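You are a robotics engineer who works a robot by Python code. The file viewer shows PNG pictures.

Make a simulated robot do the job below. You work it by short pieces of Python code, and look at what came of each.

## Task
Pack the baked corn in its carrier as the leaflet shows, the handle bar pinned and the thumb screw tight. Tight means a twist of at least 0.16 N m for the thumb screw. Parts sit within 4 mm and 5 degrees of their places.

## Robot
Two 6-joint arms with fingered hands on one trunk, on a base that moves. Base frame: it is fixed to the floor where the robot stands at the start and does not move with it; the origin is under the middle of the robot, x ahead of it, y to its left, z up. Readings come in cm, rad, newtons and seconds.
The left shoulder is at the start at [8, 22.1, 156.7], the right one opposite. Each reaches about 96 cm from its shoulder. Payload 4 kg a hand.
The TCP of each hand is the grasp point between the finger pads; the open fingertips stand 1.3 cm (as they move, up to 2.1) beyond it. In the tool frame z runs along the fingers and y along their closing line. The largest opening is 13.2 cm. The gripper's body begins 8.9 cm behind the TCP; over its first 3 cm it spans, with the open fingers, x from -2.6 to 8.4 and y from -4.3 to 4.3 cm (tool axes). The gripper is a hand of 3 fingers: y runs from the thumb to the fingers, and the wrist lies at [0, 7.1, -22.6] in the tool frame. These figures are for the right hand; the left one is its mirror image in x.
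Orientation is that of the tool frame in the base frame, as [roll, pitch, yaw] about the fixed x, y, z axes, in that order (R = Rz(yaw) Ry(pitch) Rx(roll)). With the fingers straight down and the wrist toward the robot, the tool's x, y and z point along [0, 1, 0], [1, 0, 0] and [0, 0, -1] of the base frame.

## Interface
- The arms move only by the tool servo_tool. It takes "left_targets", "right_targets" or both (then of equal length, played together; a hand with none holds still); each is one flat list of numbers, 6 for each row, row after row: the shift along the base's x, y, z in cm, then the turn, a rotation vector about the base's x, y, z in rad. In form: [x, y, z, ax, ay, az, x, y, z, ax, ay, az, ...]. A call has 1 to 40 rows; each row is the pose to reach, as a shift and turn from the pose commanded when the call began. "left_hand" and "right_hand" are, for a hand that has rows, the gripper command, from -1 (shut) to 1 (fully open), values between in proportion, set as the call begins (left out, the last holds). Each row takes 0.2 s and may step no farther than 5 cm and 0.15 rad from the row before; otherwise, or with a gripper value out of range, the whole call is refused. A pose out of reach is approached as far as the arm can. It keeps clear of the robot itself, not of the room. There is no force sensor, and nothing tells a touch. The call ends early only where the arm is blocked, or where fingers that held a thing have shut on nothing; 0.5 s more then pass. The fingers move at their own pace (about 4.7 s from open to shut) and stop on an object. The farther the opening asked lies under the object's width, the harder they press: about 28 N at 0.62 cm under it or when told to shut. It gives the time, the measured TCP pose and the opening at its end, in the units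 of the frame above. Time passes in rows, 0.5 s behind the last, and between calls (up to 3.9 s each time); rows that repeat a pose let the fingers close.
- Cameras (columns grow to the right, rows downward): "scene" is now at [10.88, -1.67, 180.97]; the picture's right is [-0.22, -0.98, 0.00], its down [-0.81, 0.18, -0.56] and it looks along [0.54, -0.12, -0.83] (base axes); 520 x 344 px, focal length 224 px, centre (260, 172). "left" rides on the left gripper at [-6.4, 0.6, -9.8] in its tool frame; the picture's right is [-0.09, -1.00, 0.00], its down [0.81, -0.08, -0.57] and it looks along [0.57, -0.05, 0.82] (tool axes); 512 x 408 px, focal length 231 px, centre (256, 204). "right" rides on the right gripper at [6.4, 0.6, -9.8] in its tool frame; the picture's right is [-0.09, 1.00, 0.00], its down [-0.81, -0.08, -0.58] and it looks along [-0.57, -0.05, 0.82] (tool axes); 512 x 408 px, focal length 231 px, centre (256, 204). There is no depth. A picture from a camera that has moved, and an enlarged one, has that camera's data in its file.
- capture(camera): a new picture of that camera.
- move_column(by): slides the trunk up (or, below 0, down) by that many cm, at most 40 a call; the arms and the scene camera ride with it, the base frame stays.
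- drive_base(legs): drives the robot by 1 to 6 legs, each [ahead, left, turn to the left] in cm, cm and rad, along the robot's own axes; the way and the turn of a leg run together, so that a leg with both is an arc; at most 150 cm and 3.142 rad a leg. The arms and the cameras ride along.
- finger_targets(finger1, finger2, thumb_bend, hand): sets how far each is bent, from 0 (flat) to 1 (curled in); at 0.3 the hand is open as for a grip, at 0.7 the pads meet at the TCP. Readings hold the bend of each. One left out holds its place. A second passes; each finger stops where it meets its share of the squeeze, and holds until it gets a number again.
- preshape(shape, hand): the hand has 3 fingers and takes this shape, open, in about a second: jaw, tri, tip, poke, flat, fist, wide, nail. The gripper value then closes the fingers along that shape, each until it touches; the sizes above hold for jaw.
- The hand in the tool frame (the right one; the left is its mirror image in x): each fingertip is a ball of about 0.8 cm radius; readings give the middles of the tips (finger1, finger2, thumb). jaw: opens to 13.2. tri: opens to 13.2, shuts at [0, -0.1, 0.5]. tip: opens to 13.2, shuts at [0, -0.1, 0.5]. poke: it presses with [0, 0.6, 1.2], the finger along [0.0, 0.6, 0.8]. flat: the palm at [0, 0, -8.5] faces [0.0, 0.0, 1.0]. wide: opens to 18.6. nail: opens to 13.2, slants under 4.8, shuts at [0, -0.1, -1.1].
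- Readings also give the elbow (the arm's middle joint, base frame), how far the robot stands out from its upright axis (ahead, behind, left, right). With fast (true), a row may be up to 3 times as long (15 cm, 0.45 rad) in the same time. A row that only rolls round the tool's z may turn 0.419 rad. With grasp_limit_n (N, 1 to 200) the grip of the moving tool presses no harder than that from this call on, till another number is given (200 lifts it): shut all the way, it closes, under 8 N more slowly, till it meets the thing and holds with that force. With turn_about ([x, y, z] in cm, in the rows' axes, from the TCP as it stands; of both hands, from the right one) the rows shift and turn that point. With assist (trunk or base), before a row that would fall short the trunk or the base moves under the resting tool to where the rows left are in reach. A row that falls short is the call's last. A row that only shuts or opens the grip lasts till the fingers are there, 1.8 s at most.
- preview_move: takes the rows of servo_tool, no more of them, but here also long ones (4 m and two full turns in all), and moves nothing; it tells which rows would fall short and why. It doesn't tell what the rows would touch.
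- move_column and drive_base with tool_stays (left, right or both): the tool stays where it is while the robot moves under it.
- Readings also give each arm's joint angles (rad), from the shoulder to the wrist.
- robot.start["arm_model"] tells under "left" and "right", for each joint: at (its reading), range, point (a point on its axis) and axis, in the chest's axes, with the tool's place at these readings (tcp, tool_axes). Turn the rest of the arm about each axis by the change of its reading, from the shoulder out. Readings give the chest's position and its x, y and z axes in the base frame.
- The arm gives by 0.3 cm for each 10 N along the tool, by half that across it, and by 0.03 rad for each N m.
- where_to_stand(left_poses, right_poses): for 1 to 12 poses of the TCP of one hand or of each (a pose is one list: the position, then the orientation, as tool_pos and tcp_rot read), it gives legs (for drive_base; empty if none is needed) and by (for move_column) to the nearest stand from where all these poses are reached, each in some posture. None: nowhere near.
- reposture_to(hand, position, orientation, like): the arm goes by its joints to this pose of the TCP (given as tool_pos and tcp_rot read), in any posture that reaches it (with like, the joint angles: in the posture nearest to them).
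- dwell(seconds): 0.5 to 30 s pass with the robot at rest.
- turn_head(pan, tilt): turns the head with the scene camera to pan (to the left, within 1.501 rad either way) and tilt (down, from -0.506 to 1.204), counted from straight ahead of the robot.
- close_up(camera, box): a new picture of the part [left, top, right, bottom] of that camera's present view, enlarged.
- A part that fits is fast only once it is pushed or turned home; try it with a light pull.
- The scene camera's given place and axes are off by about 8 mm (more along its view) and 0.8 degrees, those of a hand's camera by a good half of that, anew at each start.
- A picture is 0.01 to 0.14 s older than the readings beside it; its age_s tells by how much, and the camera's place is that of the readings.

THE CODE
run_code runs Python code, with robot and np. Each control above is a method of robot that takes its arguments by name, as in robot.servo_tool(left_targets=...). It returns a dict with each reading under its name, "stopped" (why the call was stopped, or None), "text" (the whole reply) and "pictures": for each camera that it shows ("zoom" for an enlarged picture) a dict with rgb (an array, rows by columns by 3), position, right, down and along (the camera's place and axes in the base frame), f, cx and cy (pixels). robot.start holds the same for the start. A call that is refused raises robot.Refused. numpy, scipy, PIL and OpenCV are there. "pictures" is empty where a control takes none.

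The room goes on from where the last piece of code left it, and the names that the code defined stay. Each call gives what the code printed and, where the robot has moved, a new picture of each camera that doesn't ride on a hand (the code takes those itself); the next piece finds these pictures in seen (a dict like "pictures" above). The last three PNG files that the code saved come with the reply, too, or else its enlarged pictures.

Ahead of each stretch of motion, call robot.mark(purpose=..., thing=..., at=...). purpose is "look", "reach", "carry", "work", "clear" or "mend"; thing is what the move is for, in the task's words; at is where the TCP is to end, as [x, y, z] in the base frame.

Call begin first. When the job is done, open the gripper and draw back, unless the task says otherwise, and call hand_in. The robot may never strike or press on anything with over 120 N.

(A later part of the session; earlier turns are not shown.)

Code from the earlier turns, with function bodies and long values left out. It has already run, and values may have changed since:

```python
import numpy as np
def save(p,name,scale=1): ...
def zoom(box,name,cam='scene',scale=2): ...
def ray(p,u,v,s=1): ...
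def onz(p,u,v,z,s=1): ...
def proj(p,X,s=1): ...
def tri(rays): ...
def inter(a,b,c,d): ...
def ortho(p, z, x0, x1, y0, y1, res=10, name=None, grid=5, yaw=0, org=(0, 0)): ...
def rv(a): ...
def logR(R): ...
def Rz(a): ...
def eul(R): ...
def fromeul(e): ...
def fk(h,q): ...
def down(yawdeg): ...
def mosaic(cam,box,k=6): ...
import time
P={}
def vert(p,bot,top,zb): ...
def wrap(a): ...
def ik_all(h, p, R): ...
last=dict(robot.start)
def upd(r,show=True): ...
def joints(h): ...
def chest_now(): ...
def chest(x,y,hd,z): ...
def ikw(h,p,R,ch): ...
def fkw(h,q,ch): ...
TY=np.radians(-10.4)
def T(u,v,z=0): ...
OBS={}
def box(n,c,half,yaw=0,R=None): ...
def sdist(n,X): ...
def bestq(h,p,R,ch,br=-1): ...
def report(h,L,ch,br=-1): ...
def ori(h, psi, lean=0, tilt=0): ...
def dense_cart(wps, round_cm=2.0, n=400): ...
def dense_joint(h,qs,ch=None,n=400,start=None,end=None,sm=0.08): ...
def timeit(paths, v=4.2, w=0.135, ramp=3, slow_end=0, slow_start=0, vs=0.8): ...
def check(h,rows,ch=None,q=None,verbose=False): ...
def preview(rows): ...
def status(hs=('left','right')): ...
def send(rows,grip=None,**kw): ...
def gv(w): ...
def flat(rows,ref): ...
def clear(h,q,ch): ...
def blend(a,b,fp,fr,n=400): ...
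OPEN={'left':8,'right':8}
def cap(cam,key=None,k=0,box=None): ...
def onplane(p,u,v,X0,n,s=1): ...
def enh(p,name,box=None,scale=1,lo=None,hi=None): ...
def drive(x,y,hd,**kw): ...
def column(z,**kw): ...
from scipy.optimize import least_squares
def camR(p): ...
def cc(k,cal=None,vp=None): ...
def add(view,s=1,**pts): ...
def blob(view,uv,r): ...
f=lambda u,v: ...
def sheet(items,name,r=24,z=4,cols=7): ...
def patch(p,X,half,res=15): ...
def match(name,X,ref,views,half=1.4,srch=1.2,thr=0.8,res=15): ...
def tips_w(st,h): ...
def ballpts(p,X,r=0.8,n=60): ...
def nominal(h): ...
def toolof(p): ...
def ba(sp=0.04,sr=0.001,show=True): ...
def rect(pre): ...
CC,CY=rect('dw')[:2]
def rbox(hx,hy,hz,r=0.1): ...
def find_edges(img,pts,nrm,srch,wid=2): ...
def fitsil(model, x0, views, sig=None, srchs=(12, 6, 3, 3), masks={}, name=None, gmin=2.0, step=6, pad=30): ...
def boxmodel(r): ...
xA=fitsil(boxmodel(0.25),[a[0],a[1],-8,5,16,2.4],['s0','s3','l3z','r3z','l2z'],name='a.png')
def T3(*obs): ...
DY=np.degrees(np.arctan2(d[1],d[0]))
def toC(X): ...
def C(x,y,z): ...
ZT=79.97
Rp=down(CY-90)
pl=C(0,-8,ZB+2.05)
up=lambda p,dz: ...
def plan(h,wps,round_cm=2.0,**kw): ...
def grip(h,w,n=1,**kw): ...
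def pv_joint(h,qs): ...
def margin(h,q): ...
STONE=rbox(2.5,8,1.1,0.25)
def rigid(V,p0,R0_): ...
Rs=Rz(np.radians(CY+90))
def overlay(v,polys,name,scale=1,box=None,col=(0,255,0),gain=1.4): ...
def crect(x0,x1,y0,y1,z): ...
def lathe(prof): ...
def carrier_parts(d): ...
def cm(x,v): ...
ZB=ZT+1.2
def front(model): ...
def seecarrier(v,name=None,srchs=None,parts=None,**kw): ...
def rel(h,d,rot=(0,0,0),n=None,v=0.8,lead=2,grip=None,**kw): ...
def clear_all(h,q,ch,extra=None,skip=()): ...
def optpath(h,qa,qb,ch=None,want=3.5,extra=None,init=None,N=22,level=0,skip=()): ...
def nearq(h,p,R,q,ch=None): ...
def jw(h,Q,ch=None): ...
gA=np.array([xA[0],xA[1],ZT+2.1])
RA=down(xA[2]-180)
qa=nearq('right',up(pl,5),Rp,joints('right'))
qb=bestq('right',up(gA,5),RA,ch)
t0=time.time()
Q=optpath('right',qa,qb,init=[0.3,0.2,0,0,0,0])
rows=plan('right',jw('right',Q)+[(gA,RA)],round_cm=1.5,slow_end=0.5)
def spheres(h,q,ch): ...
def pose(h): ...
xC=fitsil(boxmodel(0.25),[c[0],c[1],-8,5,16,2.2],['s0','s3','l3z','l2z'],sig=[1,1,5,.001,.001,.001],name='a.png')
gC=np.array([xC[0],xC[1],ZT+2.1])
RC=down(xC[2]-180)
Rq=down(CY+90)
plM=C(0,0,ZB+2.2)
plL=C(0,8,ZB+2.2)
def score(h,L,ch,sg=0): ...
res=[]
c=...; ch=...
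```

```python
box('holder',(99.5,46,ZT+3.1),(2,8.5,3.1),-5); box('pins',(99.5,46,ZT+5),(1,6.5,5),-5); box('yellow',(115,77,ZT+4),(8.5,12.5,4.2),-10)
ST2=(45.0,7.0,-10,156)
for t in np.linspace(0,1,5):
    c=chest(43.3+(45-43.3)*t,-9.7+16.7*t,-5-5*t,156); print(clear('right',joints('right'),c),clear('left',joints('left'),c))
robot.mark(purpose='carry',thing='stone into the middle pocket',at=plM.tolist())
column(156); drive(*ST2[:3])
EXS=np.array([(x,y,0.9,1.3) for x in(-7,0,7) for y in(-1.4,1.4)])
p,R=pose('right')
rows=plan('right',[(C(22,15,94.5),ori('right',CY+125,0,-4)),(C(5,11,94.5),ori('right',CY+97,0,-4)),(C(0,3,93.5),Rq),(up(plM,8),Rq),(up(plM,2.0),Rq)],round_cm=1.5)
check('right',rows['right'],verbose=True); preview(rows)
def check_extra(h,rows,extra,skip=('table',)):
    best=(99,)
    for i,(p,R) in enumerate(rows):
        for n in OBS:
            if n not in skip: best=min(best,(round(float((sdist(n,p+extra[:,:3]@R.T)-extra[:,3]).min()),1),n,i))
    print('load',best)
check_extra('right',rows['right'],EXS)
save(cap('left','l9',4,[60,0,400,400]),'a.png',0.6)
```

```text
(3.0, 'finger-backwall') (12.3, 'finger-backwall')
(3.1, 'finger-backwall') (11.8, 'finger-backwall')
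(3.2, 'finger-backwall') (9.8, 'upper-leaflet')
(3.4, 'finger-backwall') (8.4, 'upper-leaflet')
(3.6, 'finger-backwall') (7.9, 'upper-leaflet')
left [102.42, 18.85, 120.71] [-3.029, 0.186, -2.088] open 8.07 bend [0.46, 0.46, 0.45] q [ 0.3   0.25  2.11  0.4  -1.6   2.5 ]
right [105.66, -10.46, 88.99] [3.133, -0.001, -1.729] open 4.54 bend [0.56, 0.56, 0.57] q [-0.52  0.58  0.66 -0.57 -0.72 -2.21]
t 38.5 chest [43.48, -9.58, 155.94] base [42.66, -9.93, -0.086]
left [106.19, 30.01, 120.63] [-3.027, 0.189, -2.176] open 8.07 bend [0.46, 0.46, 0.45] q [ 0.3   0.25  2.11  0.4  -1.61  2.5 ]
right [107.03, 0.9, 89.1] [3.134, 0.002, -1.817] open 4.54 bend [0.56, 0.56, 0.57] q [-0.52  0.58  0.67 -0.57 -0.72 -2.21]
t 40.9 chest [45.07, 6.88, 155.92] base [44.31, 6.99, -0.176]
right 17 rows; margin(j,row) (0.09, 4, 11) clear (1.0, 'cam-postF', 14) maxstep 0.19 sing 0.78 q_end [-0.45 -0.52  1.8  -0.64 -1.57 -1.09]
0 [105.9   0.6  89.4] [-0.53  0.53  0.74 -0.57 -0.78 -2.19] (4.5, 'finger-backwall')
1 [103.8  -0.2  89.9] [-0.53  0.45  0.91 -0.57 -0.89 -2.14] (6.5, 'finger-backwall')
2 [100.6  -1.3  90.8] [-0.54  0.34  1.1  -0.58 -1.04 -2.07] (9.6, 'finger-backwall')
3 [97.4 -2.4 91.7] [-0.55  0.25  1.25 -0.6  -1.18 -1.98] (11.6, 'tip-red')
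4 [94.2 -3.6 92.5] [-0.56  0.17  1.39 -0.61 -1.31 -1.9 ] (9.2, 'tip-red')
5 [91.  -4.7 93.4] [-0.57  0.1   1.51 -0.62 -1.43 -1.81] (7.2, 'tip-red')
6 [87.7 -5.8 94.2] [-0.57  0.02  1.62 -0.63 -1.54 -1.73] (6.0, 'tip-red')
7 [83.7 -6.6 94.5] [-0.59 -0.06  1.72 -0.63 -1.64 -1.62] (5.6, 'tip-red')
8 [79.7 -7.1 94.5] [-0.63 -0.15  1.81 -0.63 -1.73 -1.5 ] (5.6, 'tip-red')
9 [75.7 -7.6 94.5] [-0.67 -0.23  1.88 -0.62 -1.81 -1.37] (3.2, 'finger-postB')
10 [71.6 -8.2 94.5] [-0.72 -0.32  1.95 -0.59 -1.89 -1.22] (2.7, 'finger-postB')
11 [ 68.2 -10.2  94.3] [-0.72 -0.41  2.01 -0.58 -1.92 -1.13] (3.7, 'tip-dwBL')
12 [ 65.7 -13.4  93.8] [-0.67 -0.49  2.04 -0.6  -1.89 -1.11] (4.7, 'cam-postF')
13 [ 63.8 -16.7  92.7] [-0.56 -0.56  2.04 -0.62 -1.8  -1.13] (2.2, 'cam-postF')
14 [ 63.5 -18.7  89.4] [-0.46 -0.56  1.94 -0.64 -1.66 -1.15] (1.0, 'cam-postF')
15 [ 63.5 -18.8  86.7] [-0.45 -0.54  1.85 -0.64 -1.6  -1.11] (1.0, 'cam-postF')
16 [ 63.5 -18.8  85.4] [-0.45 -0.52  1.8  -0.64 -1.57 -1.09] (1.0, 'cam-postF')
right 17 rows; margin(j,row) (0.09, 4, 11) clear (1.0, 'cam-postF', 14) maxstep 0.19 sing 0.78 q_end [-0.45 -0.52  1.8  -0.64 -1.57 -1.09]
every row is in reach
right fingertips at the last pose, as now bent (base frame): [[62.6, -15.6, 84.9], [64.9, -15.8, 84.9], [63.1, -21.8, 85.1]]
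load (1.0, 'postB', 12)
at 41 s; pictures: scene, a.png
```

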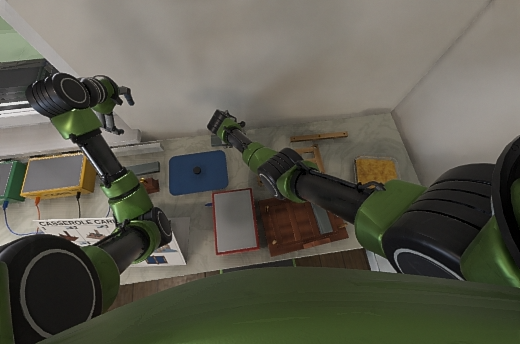

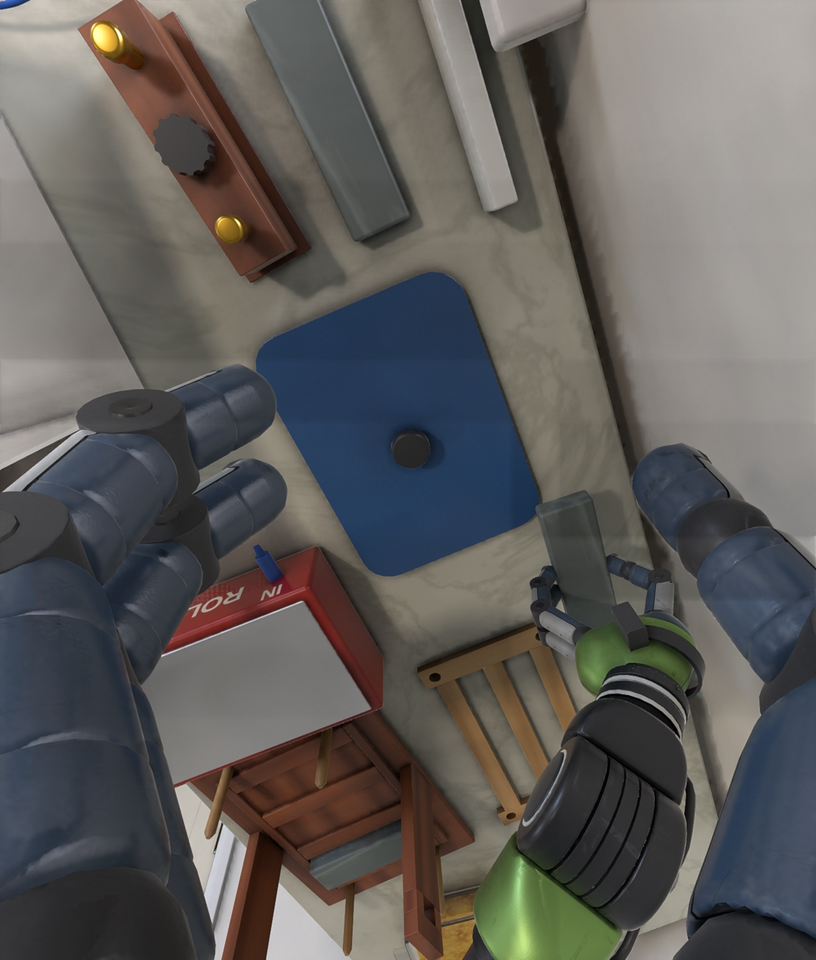

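```python
print(toC(onz(cc('s5'),468,367,96.5)),toC(onz(cc('s5'),497,602,98)))
rows=plan('right',[(C(22,16,94.5),ori('right',CY+125,0,-4)),(C(4,12.5,94.5),ori('right',CY+97,0,-4)),(C(0.2,7,93.8),ori('right',CY+90,0,-2)),(C(0.2,0,90),Rq),(up(plM,2.0),Rq)],round_cm=1.5,v=3.5)
check_extra('right',rows['right'],EXS)
send(rows)
def stonecheck(h,v,dz=-1.0):
    cap(h,v,3); p,R=toolof(P[v]); s0_=up(p,dz)
    x=fitsil(rigid(STONE,s0_,Rs),np.zeros(6),[v],sig=[1,1,1,3,3,3],srchs=(24,12,6,3,3)); c_=seecarrier(v); print('stone in carrier',toC(s0_+x[:3]-c_[:3]),'rot',x[3:]-c_[3:]); return s0_+x[:3]-c_[:3],x[3:]-c_[3:]
sp,sr=stonecheck('right','r10'); save(P['r10'],'a.png',0.5); save(cap('scene','s10',6,[240,170,360,270]),'b.png')
```

```text
[ 8.715 -8.902 96.5  ] [-4.752 -7.66  98.   ]
right 19 rows; margin(j,row) (0.05, 4, 12) clear (1.0, 'cam-postF', 18) maxstep 0.19 sing 0.78 q_end [-0.45 -0.52  1.8  -0.64 -1.57 -1.09]
load (1.7, 'postB', 15)
right err [-0.019 -0.017 -0.097] [ 0.047  0.19  -0.103]
right [63.42, -18.83, 85.24] [3.141, -0.003, 3.036] open 4.54 bend [0.56, 0.56, 0.57] q [-0.45 -0.52  1.8  -0.64 -1.57 -1.09]
t 45.9 chest [44.71, 6.74, 156.04] base [44.31, 6.98, -0.176]
fit [-0.061  0.189  0.054 -0.76   0.124  0.187] n 312 inl 0.94
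fit [-0.003 -0.093  0.023  0.004 -0.065  0.106] n 987 inl 0.67
stone in carrier [-0.072  0.267 84.336] rot [-0.764  0.189  0.081]
at 46 s; pictures: scene, a.png, b.png
```

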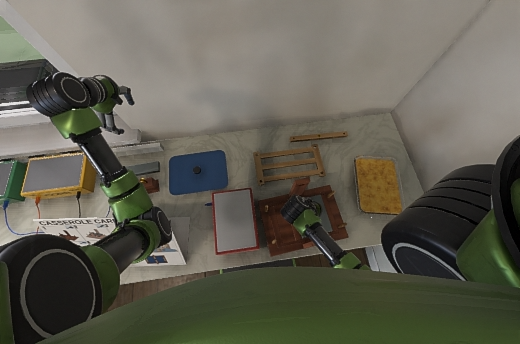

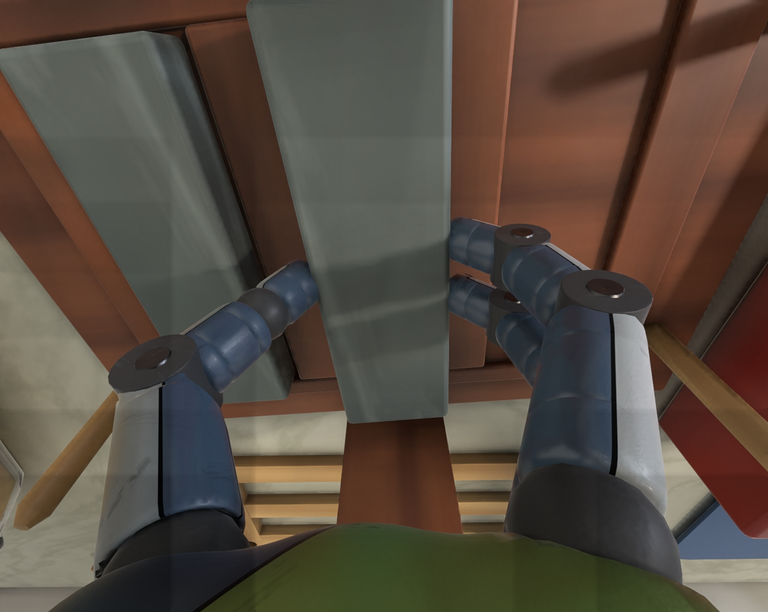

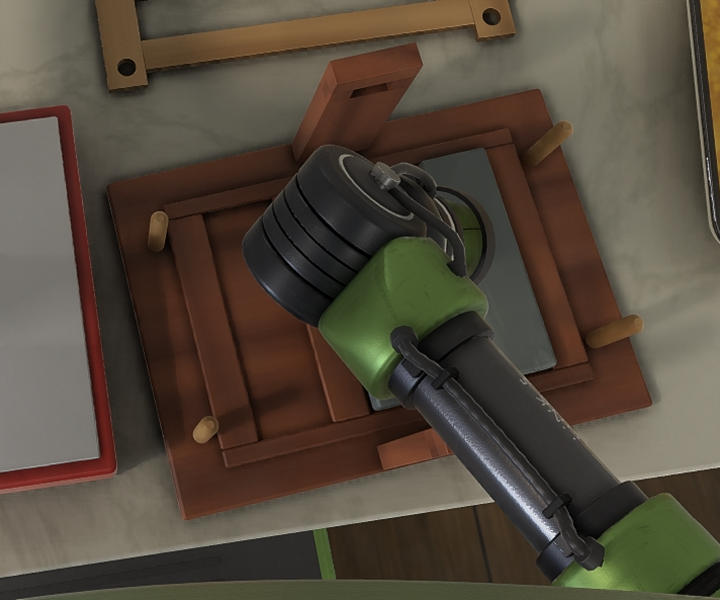

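```python
d=C(0,0,ZB+1.1+0.05)-sp; print(d)
rel('right',d,[0,-0.15,-0.08],n=4)
sp,sr=stonecheck('right','r11'); save(P['r11'],'a.png',0.5)
xC=fitsil(boxmodel(0.25),xC,['s0','l9','l3z'],sig=[1,1,5,.001,.001,.001])
print('holder',T3(('s0',640,211),('l9',296,250,0.6)),'pins',T3(('s0',590,203),('l9',230,229,0.6)),T3(('s0',460,217),('l9',107,38,0.6)),T3(('s0',533,224),('l9',183,145,0.6)))
```

```text
[ 0.044 -0.273 -2.016]
moved [ 0.029 -0.302 -1.846] [ 0.094 -0.093 -0.029]
right [63.45, -19.04, 83.49] [3.139, -0.003, 3.036] open 4.54 bend [0.56, 0.56, 0.57] q [-0.43 -0.5   1.72 -0.64 -1.52 -1.08]
t 47.2 chest [44.69, 6.76, 156.05] base [44.31, 6.98, -0.176]
fit [-0.056  0.189  0.058 -0.659 -0.019  0.144] n 311 inl 0.96
fit [-0.098 -0.094  0.114 -0.141  0.143 -0.253] n 894 inl 0.57
stone in carrier [ 0.097 -0.109 82.307] rot [-0.518 -0.162  0.396]
fit [108.71   43.468  -7.208   5.     16.      2.2  ] n 294 inl 0.62
holder (array([101.204,  37.731,  85.746]), array([0.17, 0.17])) pins (array([99.055, 40.46 , 90.004]), array([0.05, 0.05])) (array([99.84 , 51.368, 90.1  ]), array([0.1, 0.1])) (array([99.414, 45.993, 88.191]), array([0.02, 0.02]))
at 47 s; pictures: scene, a.png
```

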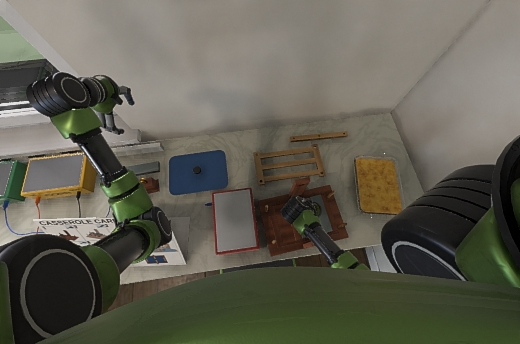

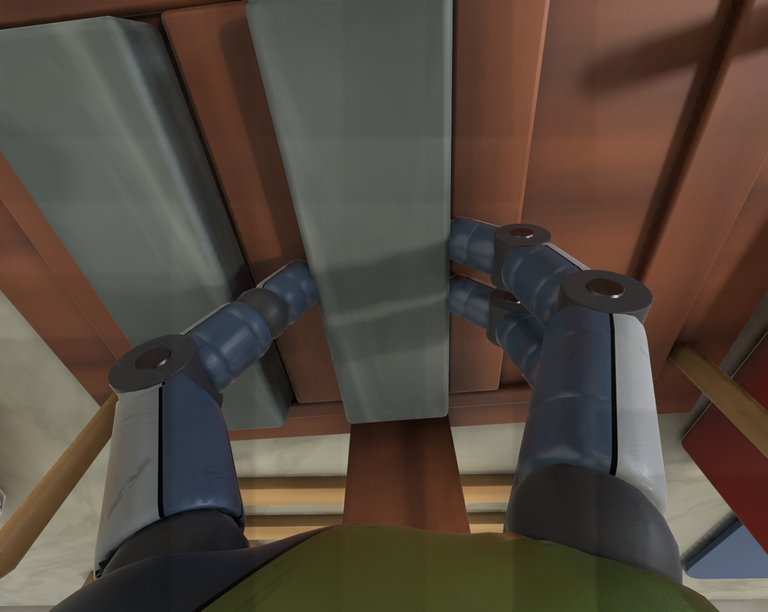

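```python
robot.mark(purpose='clear',thing='stone in the middle pocket',at=up(plM,8).tolist())
grip('right',6.2)
def rack_parts(d):
    ex_,ew,et,sw,z0,z1,sp_=d
    return [rbox(ex_,ew,et/2,0.05)+[0,s_*14.41,et/2] for s_ in(-1,1)]+[rbox(sw,14.41-ew,(z1-z0)/2,0.05)+[k*sp_,0,(z0+z1)/2] for k in(-1,0,1)]
RKc,RKy=rect('h')[:2]
xr=fitsil(lambda x,v:[b@Rz(np.radians(x[2])).T+[x[0],x[1],ZT] for b in rack_parts(x[3:])],[RKc[0],RKc[1],RKy,8.3,1.5,1.0,1.1,0.0,0.9,5.9],['s0','s3','l3z','r3z','s5'],srchs=(6,4,3),name='a.png')
gC=np.array([xC[0],xC[1],ZT+2.15]); RC=down(xC[2]-180); OPEN['left']=6.8
box('holder',(99.45,45.95,ZT+3.0),(2,8.5,3.0),-4); box('pins',(99.45,45.95,ZT+5),(0.8,6.3,5),-4); box('strip',T(110.2,120,81.5),(1.3,63,1.6),-10.4)
dl=dense_cart([pose('left'),(up(gC,14),RC),(gC,RC)],3)
dr=dense_cart([pose('right'),(C(0.3,0,89),Rq),(C(0.5,-7,95),ori('right',CY+90,0,-4)),(C(8,-17,99),ori('right',CY+110,0,-4)),(C(17,-18,101),ori('right',CY+130))],2)
rows=timeit({'left':dl,'right':dr},slow_end=0.3,vs=1.2)
check('left',rows['left'],verbose=True);check('right',rows['right'],verbose=True);preview(rows)
```

```text
right [63.45, -19.0, 83.51] [3.141, -0.001, 3.036] open 6.53 bend [0.49, 0.5, 0.51] q [-0.43 -0.5   1.72 -0.64 -1.52 -1.08]
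t 48.8 chest [44.68, 6.78, 156.05] base [44.31, 6.98, -0.176]
[[1.16, 4.28, 0.52], [-1.21, 4.12, 0.56], [0.09, -4.03, 0.3]]
fit [ 89.485 -23.039 -10.318   8.396   1.465   1.064   1.19    0.9     0.956   6.016] n 2932 inl 0.78
0 [106.2  30.7 119.6] [ 0.31  0.24  2.07  0.4  -1.56  2.5 ] (8.1, 'upper-leaflet')
1 [106.5  32.  117.3] [ 0.34  0.22  2.02  0.39 -1.51  2.5 ] (8.2, 'upper-leaflet')
2 [106.8  33.8 113.8] [ 0.37  0.2   1.94  0.38 -1.43  2.51] (8.4, 'upper-leaflet')
3 [107.2  35.7 110.4] [ 0.41  0.2   1.84  0.38 -1.35  2.51] (8.6, 'upper-leaflet')
4 [107.6  37.6 106.9] [ 0.44  0.2   1.74  0.37 -1.27  2.52] (7.8, 'fore-leaflet')
5 [107.9  39.5 103.5] [ 0.47  0.22  1.62  0.37 -1.18  2.53] (6.8, 'fore-leaflet')
6 [108.3  41.3 100. ] [ 0.5   0.24  1.49  0.37 -1.1   2.54] (5.9, 'fore-leaflet')
7 [108.6  42.8  96.4] [ 0.52  0.28  1.34  0.37 -1.    2.54] (5.1, 'fore-leaflet')
8 [108.7  43.4  92.5] [ 0.53  0.3   1.19  0.4  -0.89  2.5 ] (4.1, 'tip-pins')
9 [108.7  43.5  88.5] [ 0.53  0.34  1.02  0.45 -0.77  2.43] (2.6, 'finger-sill')
10 [108.7  43.5  85.4] [ 0.53  0.39  0.85  0.51 -0.66  2.34] (2.5, 'tip-holder')
11 [108.7  43.5  83.4] [ 0.53  0.43  0.71  0.58 -0.58  2.25] (1.9, 'finger-holder')
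12 [108.7  43.5  82.1] [ 0.53  0.48  0.59  0.65 -0.52  2.17] (1.4, 'finger-holder')
left 13 rows; margin(j,row) (0.44, 4, 0) clear (1.4, 'finger-holder', 12) maxstep 0.17 sing 0.52 q_end [ 0.53  0.48  0.59  0.65 -0.52  2.17]
0 [ 63.5 -19.   84.6] [-0.44 -0.51  1.76 -0.64 -1.55 -1.09] (1.1, 'cam-postF')
1 [ 63.7 -19.1  87. ] [-0.43 -0.53  1.85 -0.65 -1.6  -1.13] (1.2, 'cam-postF')
2 [ 63.7 -20.3  90. ] [-0.35 -0.56  1.96 -0.66 -1.6  -1.25] (1.4, 'cam-postF')
3 [ 63.5 -22.8  92.4] [-0.15 -0.59  2.05 -0.66 -1.53 -1.44] (2.4, 'cam-postF')
4 [ 63.6 -25.6  94.6] [ 0.05 -0.6   2.12 -0.64 -1.45 -1.66] (5.2, 'cam-postF')
5 [ 64.9 -28.5  96. ] [ 0.21 -0.55  2.14 -0.6  -1.37 -1.88] (5.4, 'tip-dwBR')
6 [ 66.6 -31.5  97.1] [ 0.32 -0.49  2.14 -0.54 -1.31 -2.1 ] (5.7, 'tip-dwBR')
7 [ 68.5 -34.4  98.2] [ 0.41 -0.41  2.12 -0.46 -1.27 -2.3 ] (7.5, 'finger-postB')
8 [ 70.8 -36.5  99.2] [ 0.44 -0.34  2.1  -0.4  -1.25 -2.45] (8.1, 'tip-dwBR')
9 [ 73.7 -37.4  99.9] [ 0.42 -0.28  2.07 -0.36 -1.23 -2.54] (8.9, 'tip-dwBR')
10 [ 76.1 -37.9 100.4] [ 0.4  -0.24  2.04 -0.33 -1.21 -2.62] (9.9, 'tip-dwBR')
11 [ 77.6 -38.2 100.8] [ 0.39 -0.21  2.03 -0.3  -1.19 -2.67] (10.5, 'finger-postB')
12 [ 78.5 -38.5 101. ] [ 0.38 -0.19  2.01 -0.29 -1.18 -2.7 ] (10.9, 'finger-postB')
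right 13 rows; margin(j,row) (-0.07, 1, 6) clear (1.1, 'cam-postF', 0) maxstep 0.23 sing 1.18 q_end [ 0.38 -0.19  2.01 -0.29 -1.18 -2.7 ]
right hand would fall short: row 7, 8, 9, 10, 11, 12, 13 (row 7: the arm would meet the robot's body; short by 1.1 cm and 0.035 rad; another posture of the arm reaches the last pose; with assist the robot looks for a place from which the rows are in reach)
left fingertips at the last pose, as now bent (base frame): [[104.2, 45.1, 81.7], [103.9, 42.8, 81.7], [113.7, 42.7, 81.8]]
right fingertips at the last pose, as now bent (base frame): [[75.1, -35.6, 100.3], [77.2, -34.4, 100.4], [80.8, -41.8, 100.5]]
at 49 s; pictures: scene, a.png
```

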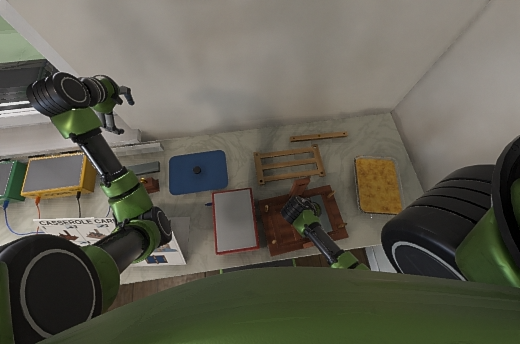

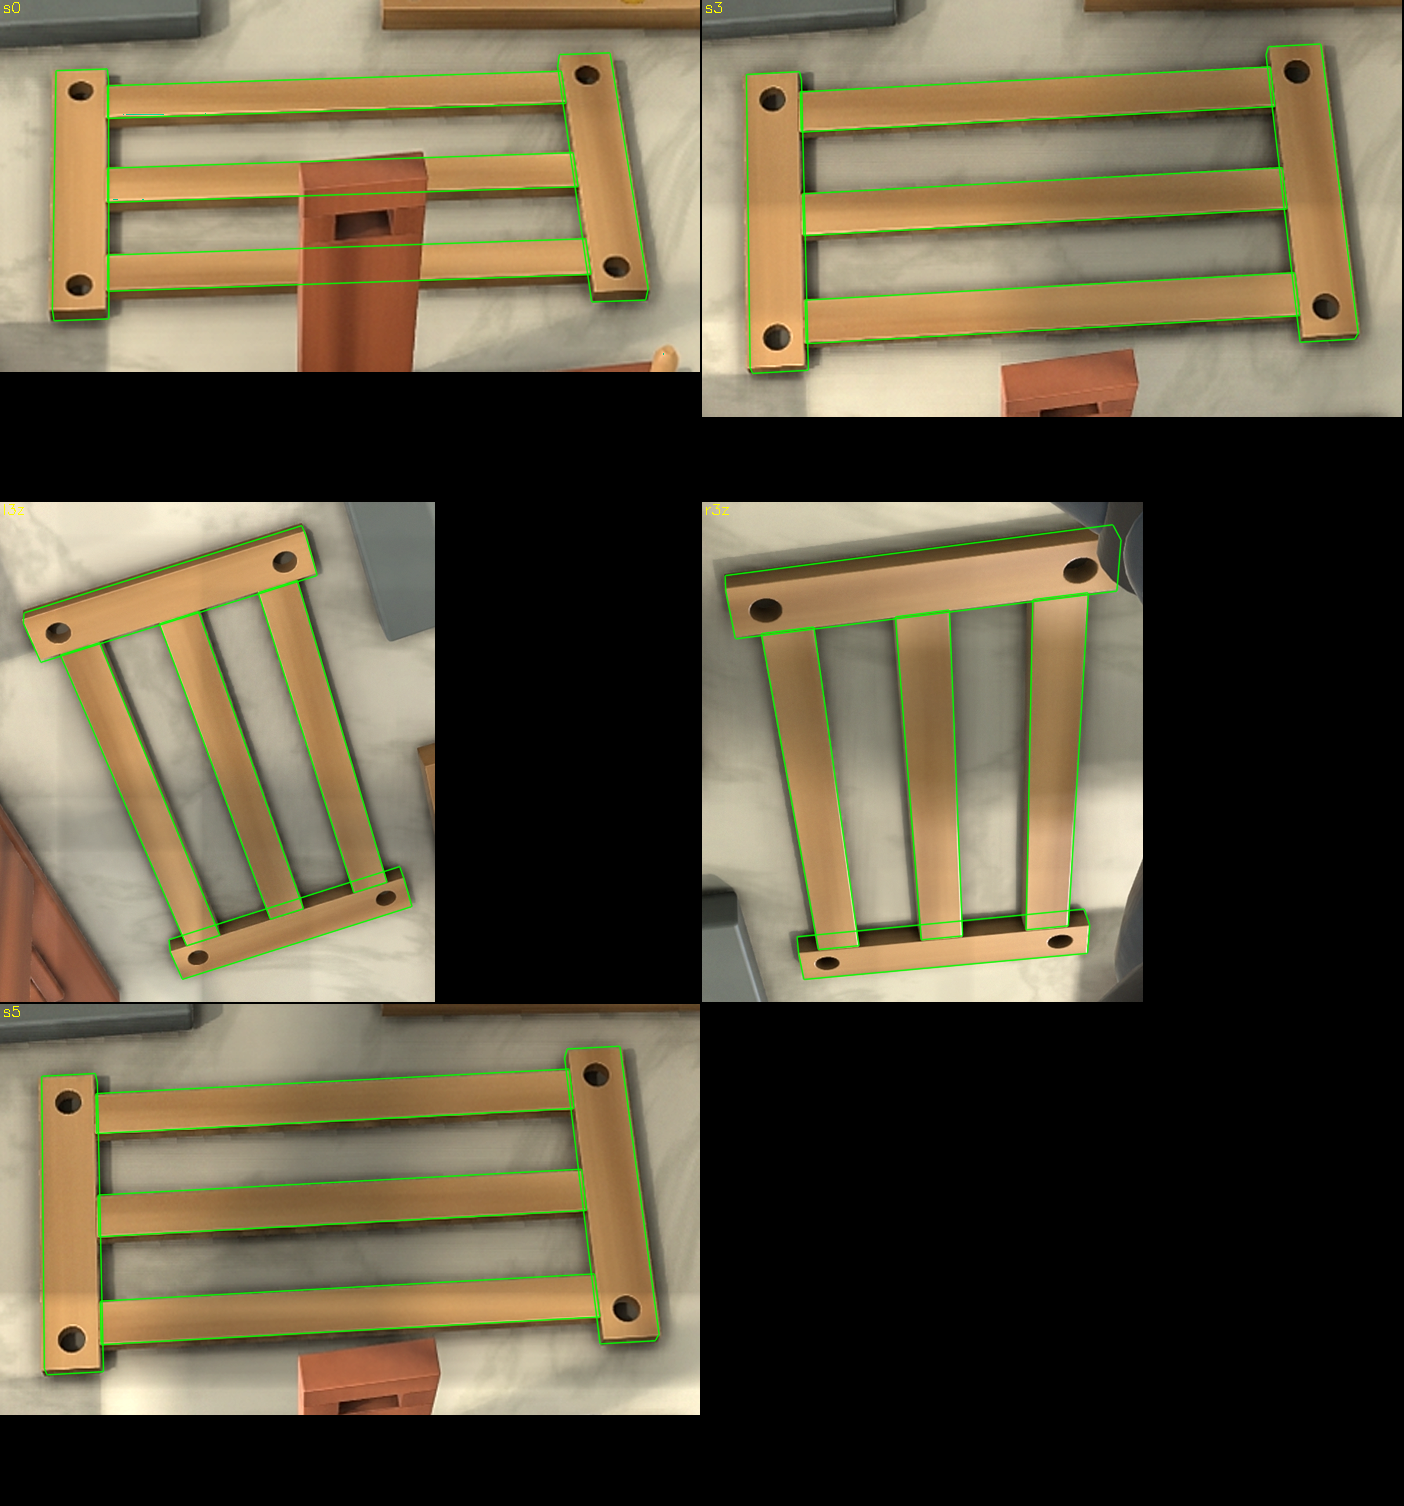

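```python
X,e=T3(('s0',612,45),('l9',500,28,0.6)); print('sill',Rz(-TY)@X,e)
X,e=T3(('s0',717,101),('l9',487,211,0.6)); print('strip',Rz(-TY)@X,e)
dr=dense_cart([pose('right'),(C(0.3,0,89),Rq),(C(2,-7,95),ori('right',CY+88,0,-2)),(C(10,-14,98),ori('right',CY+92,0,0)),(C(19,-17,101),ori('right',CY+110))],2)
rows=timeit({'left':dl,'right':dr},slow_end=0.3,vs=1.2)
check('left',rows['left']);check('right',rows['right']);preview(rows)
```

```text
sill [111.211  61.764  88.552] [0.52 0.52]
strip [107.648  52.35   84.11 ] [0.39 0.39]
left 13 rows; margin(j,row) (0.44, 4, 0) clear (1.4, 'finger-holder', 12) maxstep 0.17 sing 0.52 q_end [ 0.53  0.48  0.59  0.65 -0.52  2.17]
right 13 rows; margin(j,row) (0.03, 1, 6) clear (1.1, 'cam-postF', 0) maxstep 0.16 sing 1.37 q_end [ 0.27 -0.11  1.94 -0.53 -1.37 -2.28]
every row is in reach
left fingertips at the last pose, as now bent (base frame): [[104.2, 45.1, 81.7], [103.9, 42.8, 81.7], [113.7, 42.7, 81.8]]
right fingertips at the last pose, as now bent (base frame): [[78.4, -33.8, 100.3], [80.8, -33.5, 100.4], [81.6, -41.6, 100.5]]
at 49 s; pictures: scene
```

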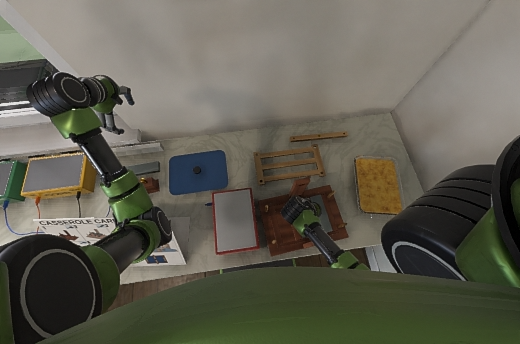

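```python
box('strip',T(109,116,82),(1.5,64,2.1),-10.4); box('sill',T(115,128,87.5),(4.5,66.5,2),-10.4)
robot.mark(purpose='reach',thing='stone at the left',at=gC.tolist())
send(rows,grip={'left':gv(6.8)})
save(cap('left','l12',3),'a.png',0.6); save(cap('scene','s12',6,[240,170,360,270]),'b.png')
print(fitsil(boxmodel(0.25),xC,['l12'],sig=[1,1,2,.001,.001,.001],srchs=(24,12,6,3))[:2]-toolof(P['l12'])[0][:2])
```

```text
left err [ 0.088 -0.222  0.018] [ 0.113  0.122 -0.176]
right err [ 0.077 -0.069 -0.025] [-0.024 -0.228  0.089]
left [108.78, 43.21, 82.1] [3.139, 0.003, -1.7] open 6.76 bend [0.5, 0.5, 0.5] q [ 0.53  0.45  0.64  0.62 -0.54  2.21]
right [80.72, -37.77, 101.0] [3.141, 0.003, -2.894] open 6.18 bend [0.51, 0.51, 0.51] q [ 0.28 -0.12  1.95 -0.52 -1.36 -2.28]
t 52.7 chest [44.91, 6.98, 155.92] base [44.31, 6.98, -0.176]
fit [108.652  43.393  -7.962   5.     16.      2.2  ] n 319 inl 0.82
[-0.162  0.111]
at 53 s; pictures: scene, a.png, b.png
```

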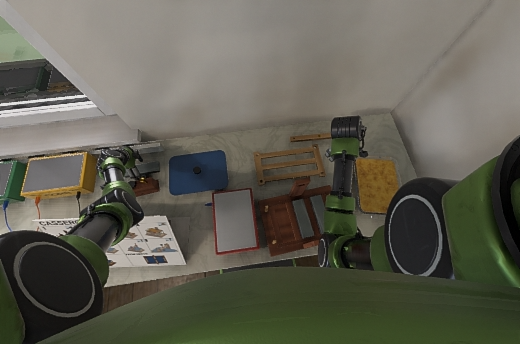

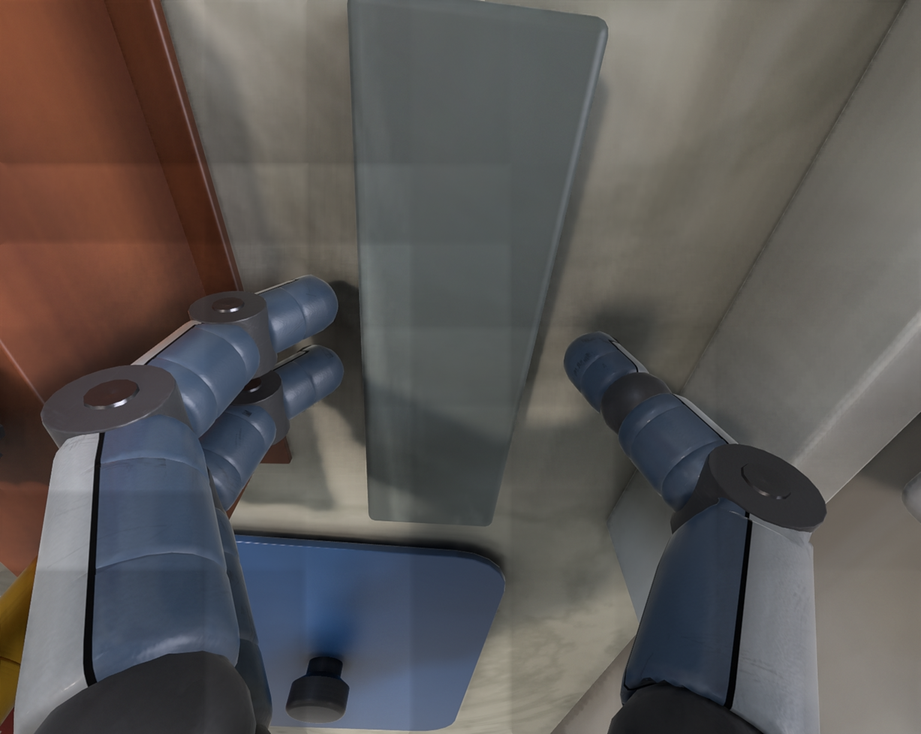

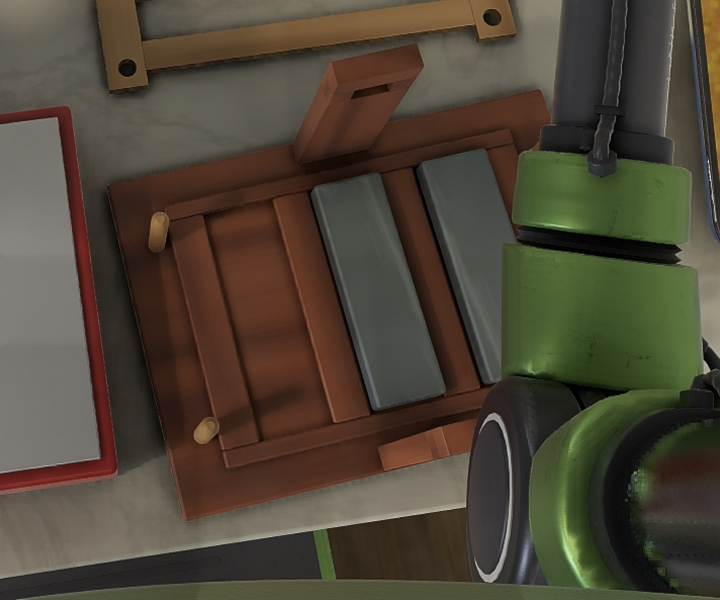

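```python
cap('left','l12z',6,[120,285,300,408])
grip('left',0)
robot.mark(purpose='carry',thing='stone into the left pocket',at=plL.tolist())
rows=plan('left',[(up(gC,12),RC),((101,22,95),down(160)),((82,4,95),down(120)),(C(0,9,94),Rq),(up(plL,8),Rq),(up(plL,2.0),Rq)],round_cm=2.5)
check('left',rows['left'],verbose=True); check_extra('left',rows['left'],EXS); preview(rows); save(P['l12z'],'a.png')
```

```text
left [108.78, 43.34, 82.13] [3.139, 0.002, -1.7] open 4.55 bend [0.56, 0.56, 0.57] q [ 0.53  0.45  0.64  0.62 -0.54  2.21]
t 55.0 chest [44.75, 6.92, 155.94] base [44.31, 6.98, -0.176]
[[-1.22, 3.14, 0.59], [1.24, 3.21, 0.48], [0.05, -2.88, 0.25]]
left 24 rows; margin(j,row) (0.22, 5, 8) clear (2.3, 'finger-holder', 0) maxstep 0.20 sing 0.59 q_end [-1.11 -0.11  1.49  0.36 -0.75  2.57]
0 [108.8  43.4  83.5] [ 0.53  0.43  0.73  0.57 -0.59  2.27] (2.3, 'finger-holder')
1 [108.8  43.4  86.2] [ 0.53  0.37  0.91  0.49 -0.69  2.37] (3.0, 'finger-pins')
2 [108.7  43.4  90.2] [ 0.53  0.32  1.11  0.42 -0.83  2.47] (3.6, 'fore-leaflet')
3 [108.1  41.8  93.7] [ 0.51  0.26  1.29  0.37 -0.94  2.54] (4.0, 'fore-leaflet')
4 [106.8  38.1  94.3] [ 0.44  0.2   1.4   0.35 -0.97  2.59] (3.6, 'fore-leaflet')
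5 [105.4  34.2  94.5] [ 0.37  0.14  1.48  0.32 -0.98  2.63] (3.3, 'fore-leaflet')
6 [104.   30.4  94.7] [ 0.29  0.09  1.55  0.29 -0.99  2.68] (3.2, 'fore-leaflet')
7 [102.6  26.6  94.8] [ 0.21  0.04  1.6   0.26 -0.99  2.74] (3.4, 'fore-leaflet')
8 [101.   22.9  94.9] [ 0.12  0.    1.65  0.23 -0.99  2.78] (4.0, 'fore-leaflet')
9 [98.5 19.7 95. ] [ 0.05 -0.05  1.71  0.24 -1.    2.77] (4.8, 'fore-leaflet')
10 [95.6 16.9 95. ] [-0.02 -0.11  1.77  0.26 -1.01  2.73] (5.5, 'fore-leaflet')
11 [92.7 14.1 95. ] [-0.1  -0.16  1.82  0.28 -1.01  2.69] (6.7, 'fore-leaflet')
12 [89.7 11.3 95. ] [-0.2  -0.2   1.86  0.29 -1.01  2.67] (5.8, 'tip-red')
13 [86.8  8.5 95. ] [-0.3  -0.24  1.89  0.3  -1.01  2.67] (5.5, 'tip-red')
14 [83.8  5.7 95. ] [-0.41 -0.26  1.91  0.3  -1.01  2.67] (5.5, 'tip-red')
15 [80.8  3.1 94.9] [-0.52 -0.27  1.92  0.3  -1.    2.67] (5.4, 'tip-red')
16 [77.6  0.5 94.7] [-0.64 -0.28  1.92  0.29 -0.99  2.67] (5.3, 'tip-red')
17 [74.4 -2.  94.6] [-0.76 -0.28  1.91  0.29 -0.99  2.68] (4.2, 'tip-dwBL')
18 [71.2 -4.5 94.4] [-0.88 -0.26  1.89  0.29 -0.98  2.68] (3.5, 'tip-dwBL')
19 [68.  -7.  94.2] [-0.99 -0.23  1.85  0.29 -0.98  2.68] (3.4, 'tip-dwBL')
20 [65.2 -9.5 93.1] [-1.08 -0.18  1.78  0.3  -0.96  2.66] (4.3, 'tip-dwBL')
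21 [ 64.3 -10.7  89.4] [-1.11 -0.14  1.64  0.32 -0.86  2.62] (4.3, 'cam-postB')
22 [ 64.3 -10.8  86.7] [-1.11 -0.13  1.54  0.35 -0.78  2.59] (3.8, 'finger-dwBL')
23 [ 64.3 -10.8  85.4] [-1.11 -0.11  1.49  0.36 -0.75  2.57] (3.7, 'finger-dwBL')
left 24 rows; margin(j,row) (0.22, 5, 8) clear (2.3, 'finger-holder', 0) maxstep 0.20 sing 0.59 q_end [-1.11 -0.11  1.49  0.36 -0.75  2.57]
load (2.2, 'dwBL', 18)
every row is in reach
left fingertips at the last pose, as now bent (base frame): [[65.8, -7.8, 84.9], [63.4, -7.6, 84.9], [64.0, -13.8, 85.2]]
at 55 s; pictures: scene, a.png
```

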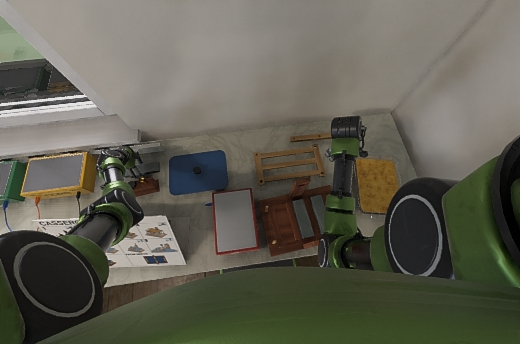

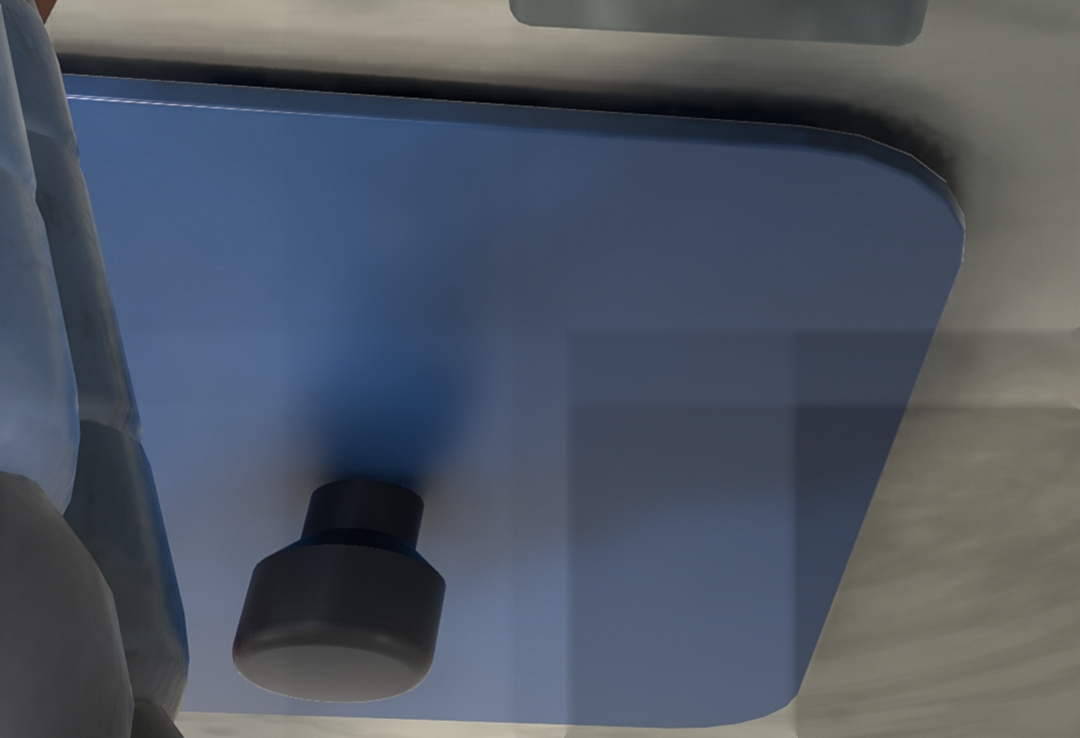

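```python
rows=plan('left',[(up(gC,14),RC),((104,22,99),down(160)),((83,4,96),down(120)),(C(0,9,94.3),Rq),(up(plL,8),Rq),(up(plL,2.0),Rq)],round_cm=2.5)
send(rows)
sp,sr=stonecheck('left','l13'); save(P['l13'],'a.png',0.5)
```

```text
left 25 rows; margin(j,row) (0.21, 5, 8) clear (2.3, 'finger-holder', 0) maxstep 0.20 sing 0.59 q_end [-1.11 -0.11  1.49  0.36 -0.75  2.57]
left err [-0.019  0.037  0.047] [-0.269 -0.072  0.067]
left [64.28, -10.93, 85.36] [-3.137, 0.002, 3.04] open 4.58 bend [0.56, 0.56, 0.57] q [-1.12 -0.12  1.5   0.36 -0.74  2.58]
t 61.1 chest [44.63, 6.73, 155.96] base [44.31, 6.98, -0.176]
fit [ 0.096  0.135  0.075 -0.387 -0.295 -0.538] n 347 inl 0.95
fit [ 0.044  0.001  0.209  0.232 -0.072  0.025] n 859 inl 0.68
stone in carrier [-0.     8.292 84.34 ] rot [-0.619 -0.224 -0.563]
at 61 s; pictures: scene, a.png
```

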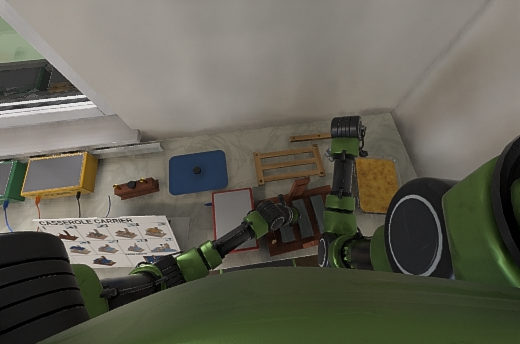

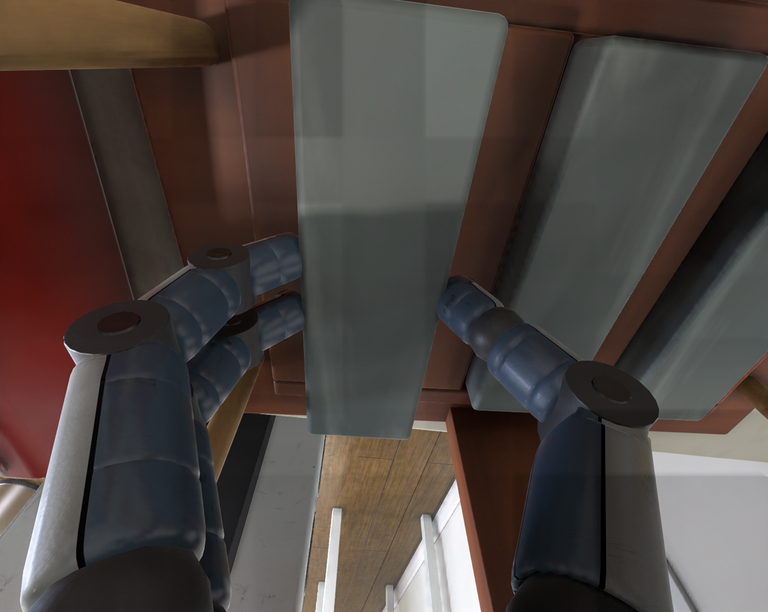

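```python
cap('scene','s13',6,[100,140,235,205])
d=C(0,8,ZB+1.1+0.05)-sp; print(d)
rel('left',d,[0,0.2,0.55],n=4)
sp,sr=stonecheck('left','l14'); save(P['l14'],'a.png',0.5); save(P['s13'],'b.png',1.5)
```

```text
[-0.03 -0.29 -2.02]
moved [-0.049 -0.398 -1.949] [-0.051  0.145  0.572]
left [64.24, -11.28, 83.45] [-3.135, -0.001, 3.05] open 4.58 bend [0.56, 0.56, 0.57] q [-1.13 -0.1   1.42  0.37 -0.68  2.57]
t 62.2 chest [44.62, 6.74, 155.97] base [44.31, 6.98, -0.176]
fit [0.068 0.117 0.252 0.175 1.552 0.28 ] n 311 inl 0.77
fit [ 0.057 -0.137  0.143  0.21  -0.031  0.098] n 881 inl 0.53
stone in carrier [-0.066  7.958 82.595] rot [-0.035  1.583  0.181]
at 62 s; pictures: scene, a.png, b.png
```

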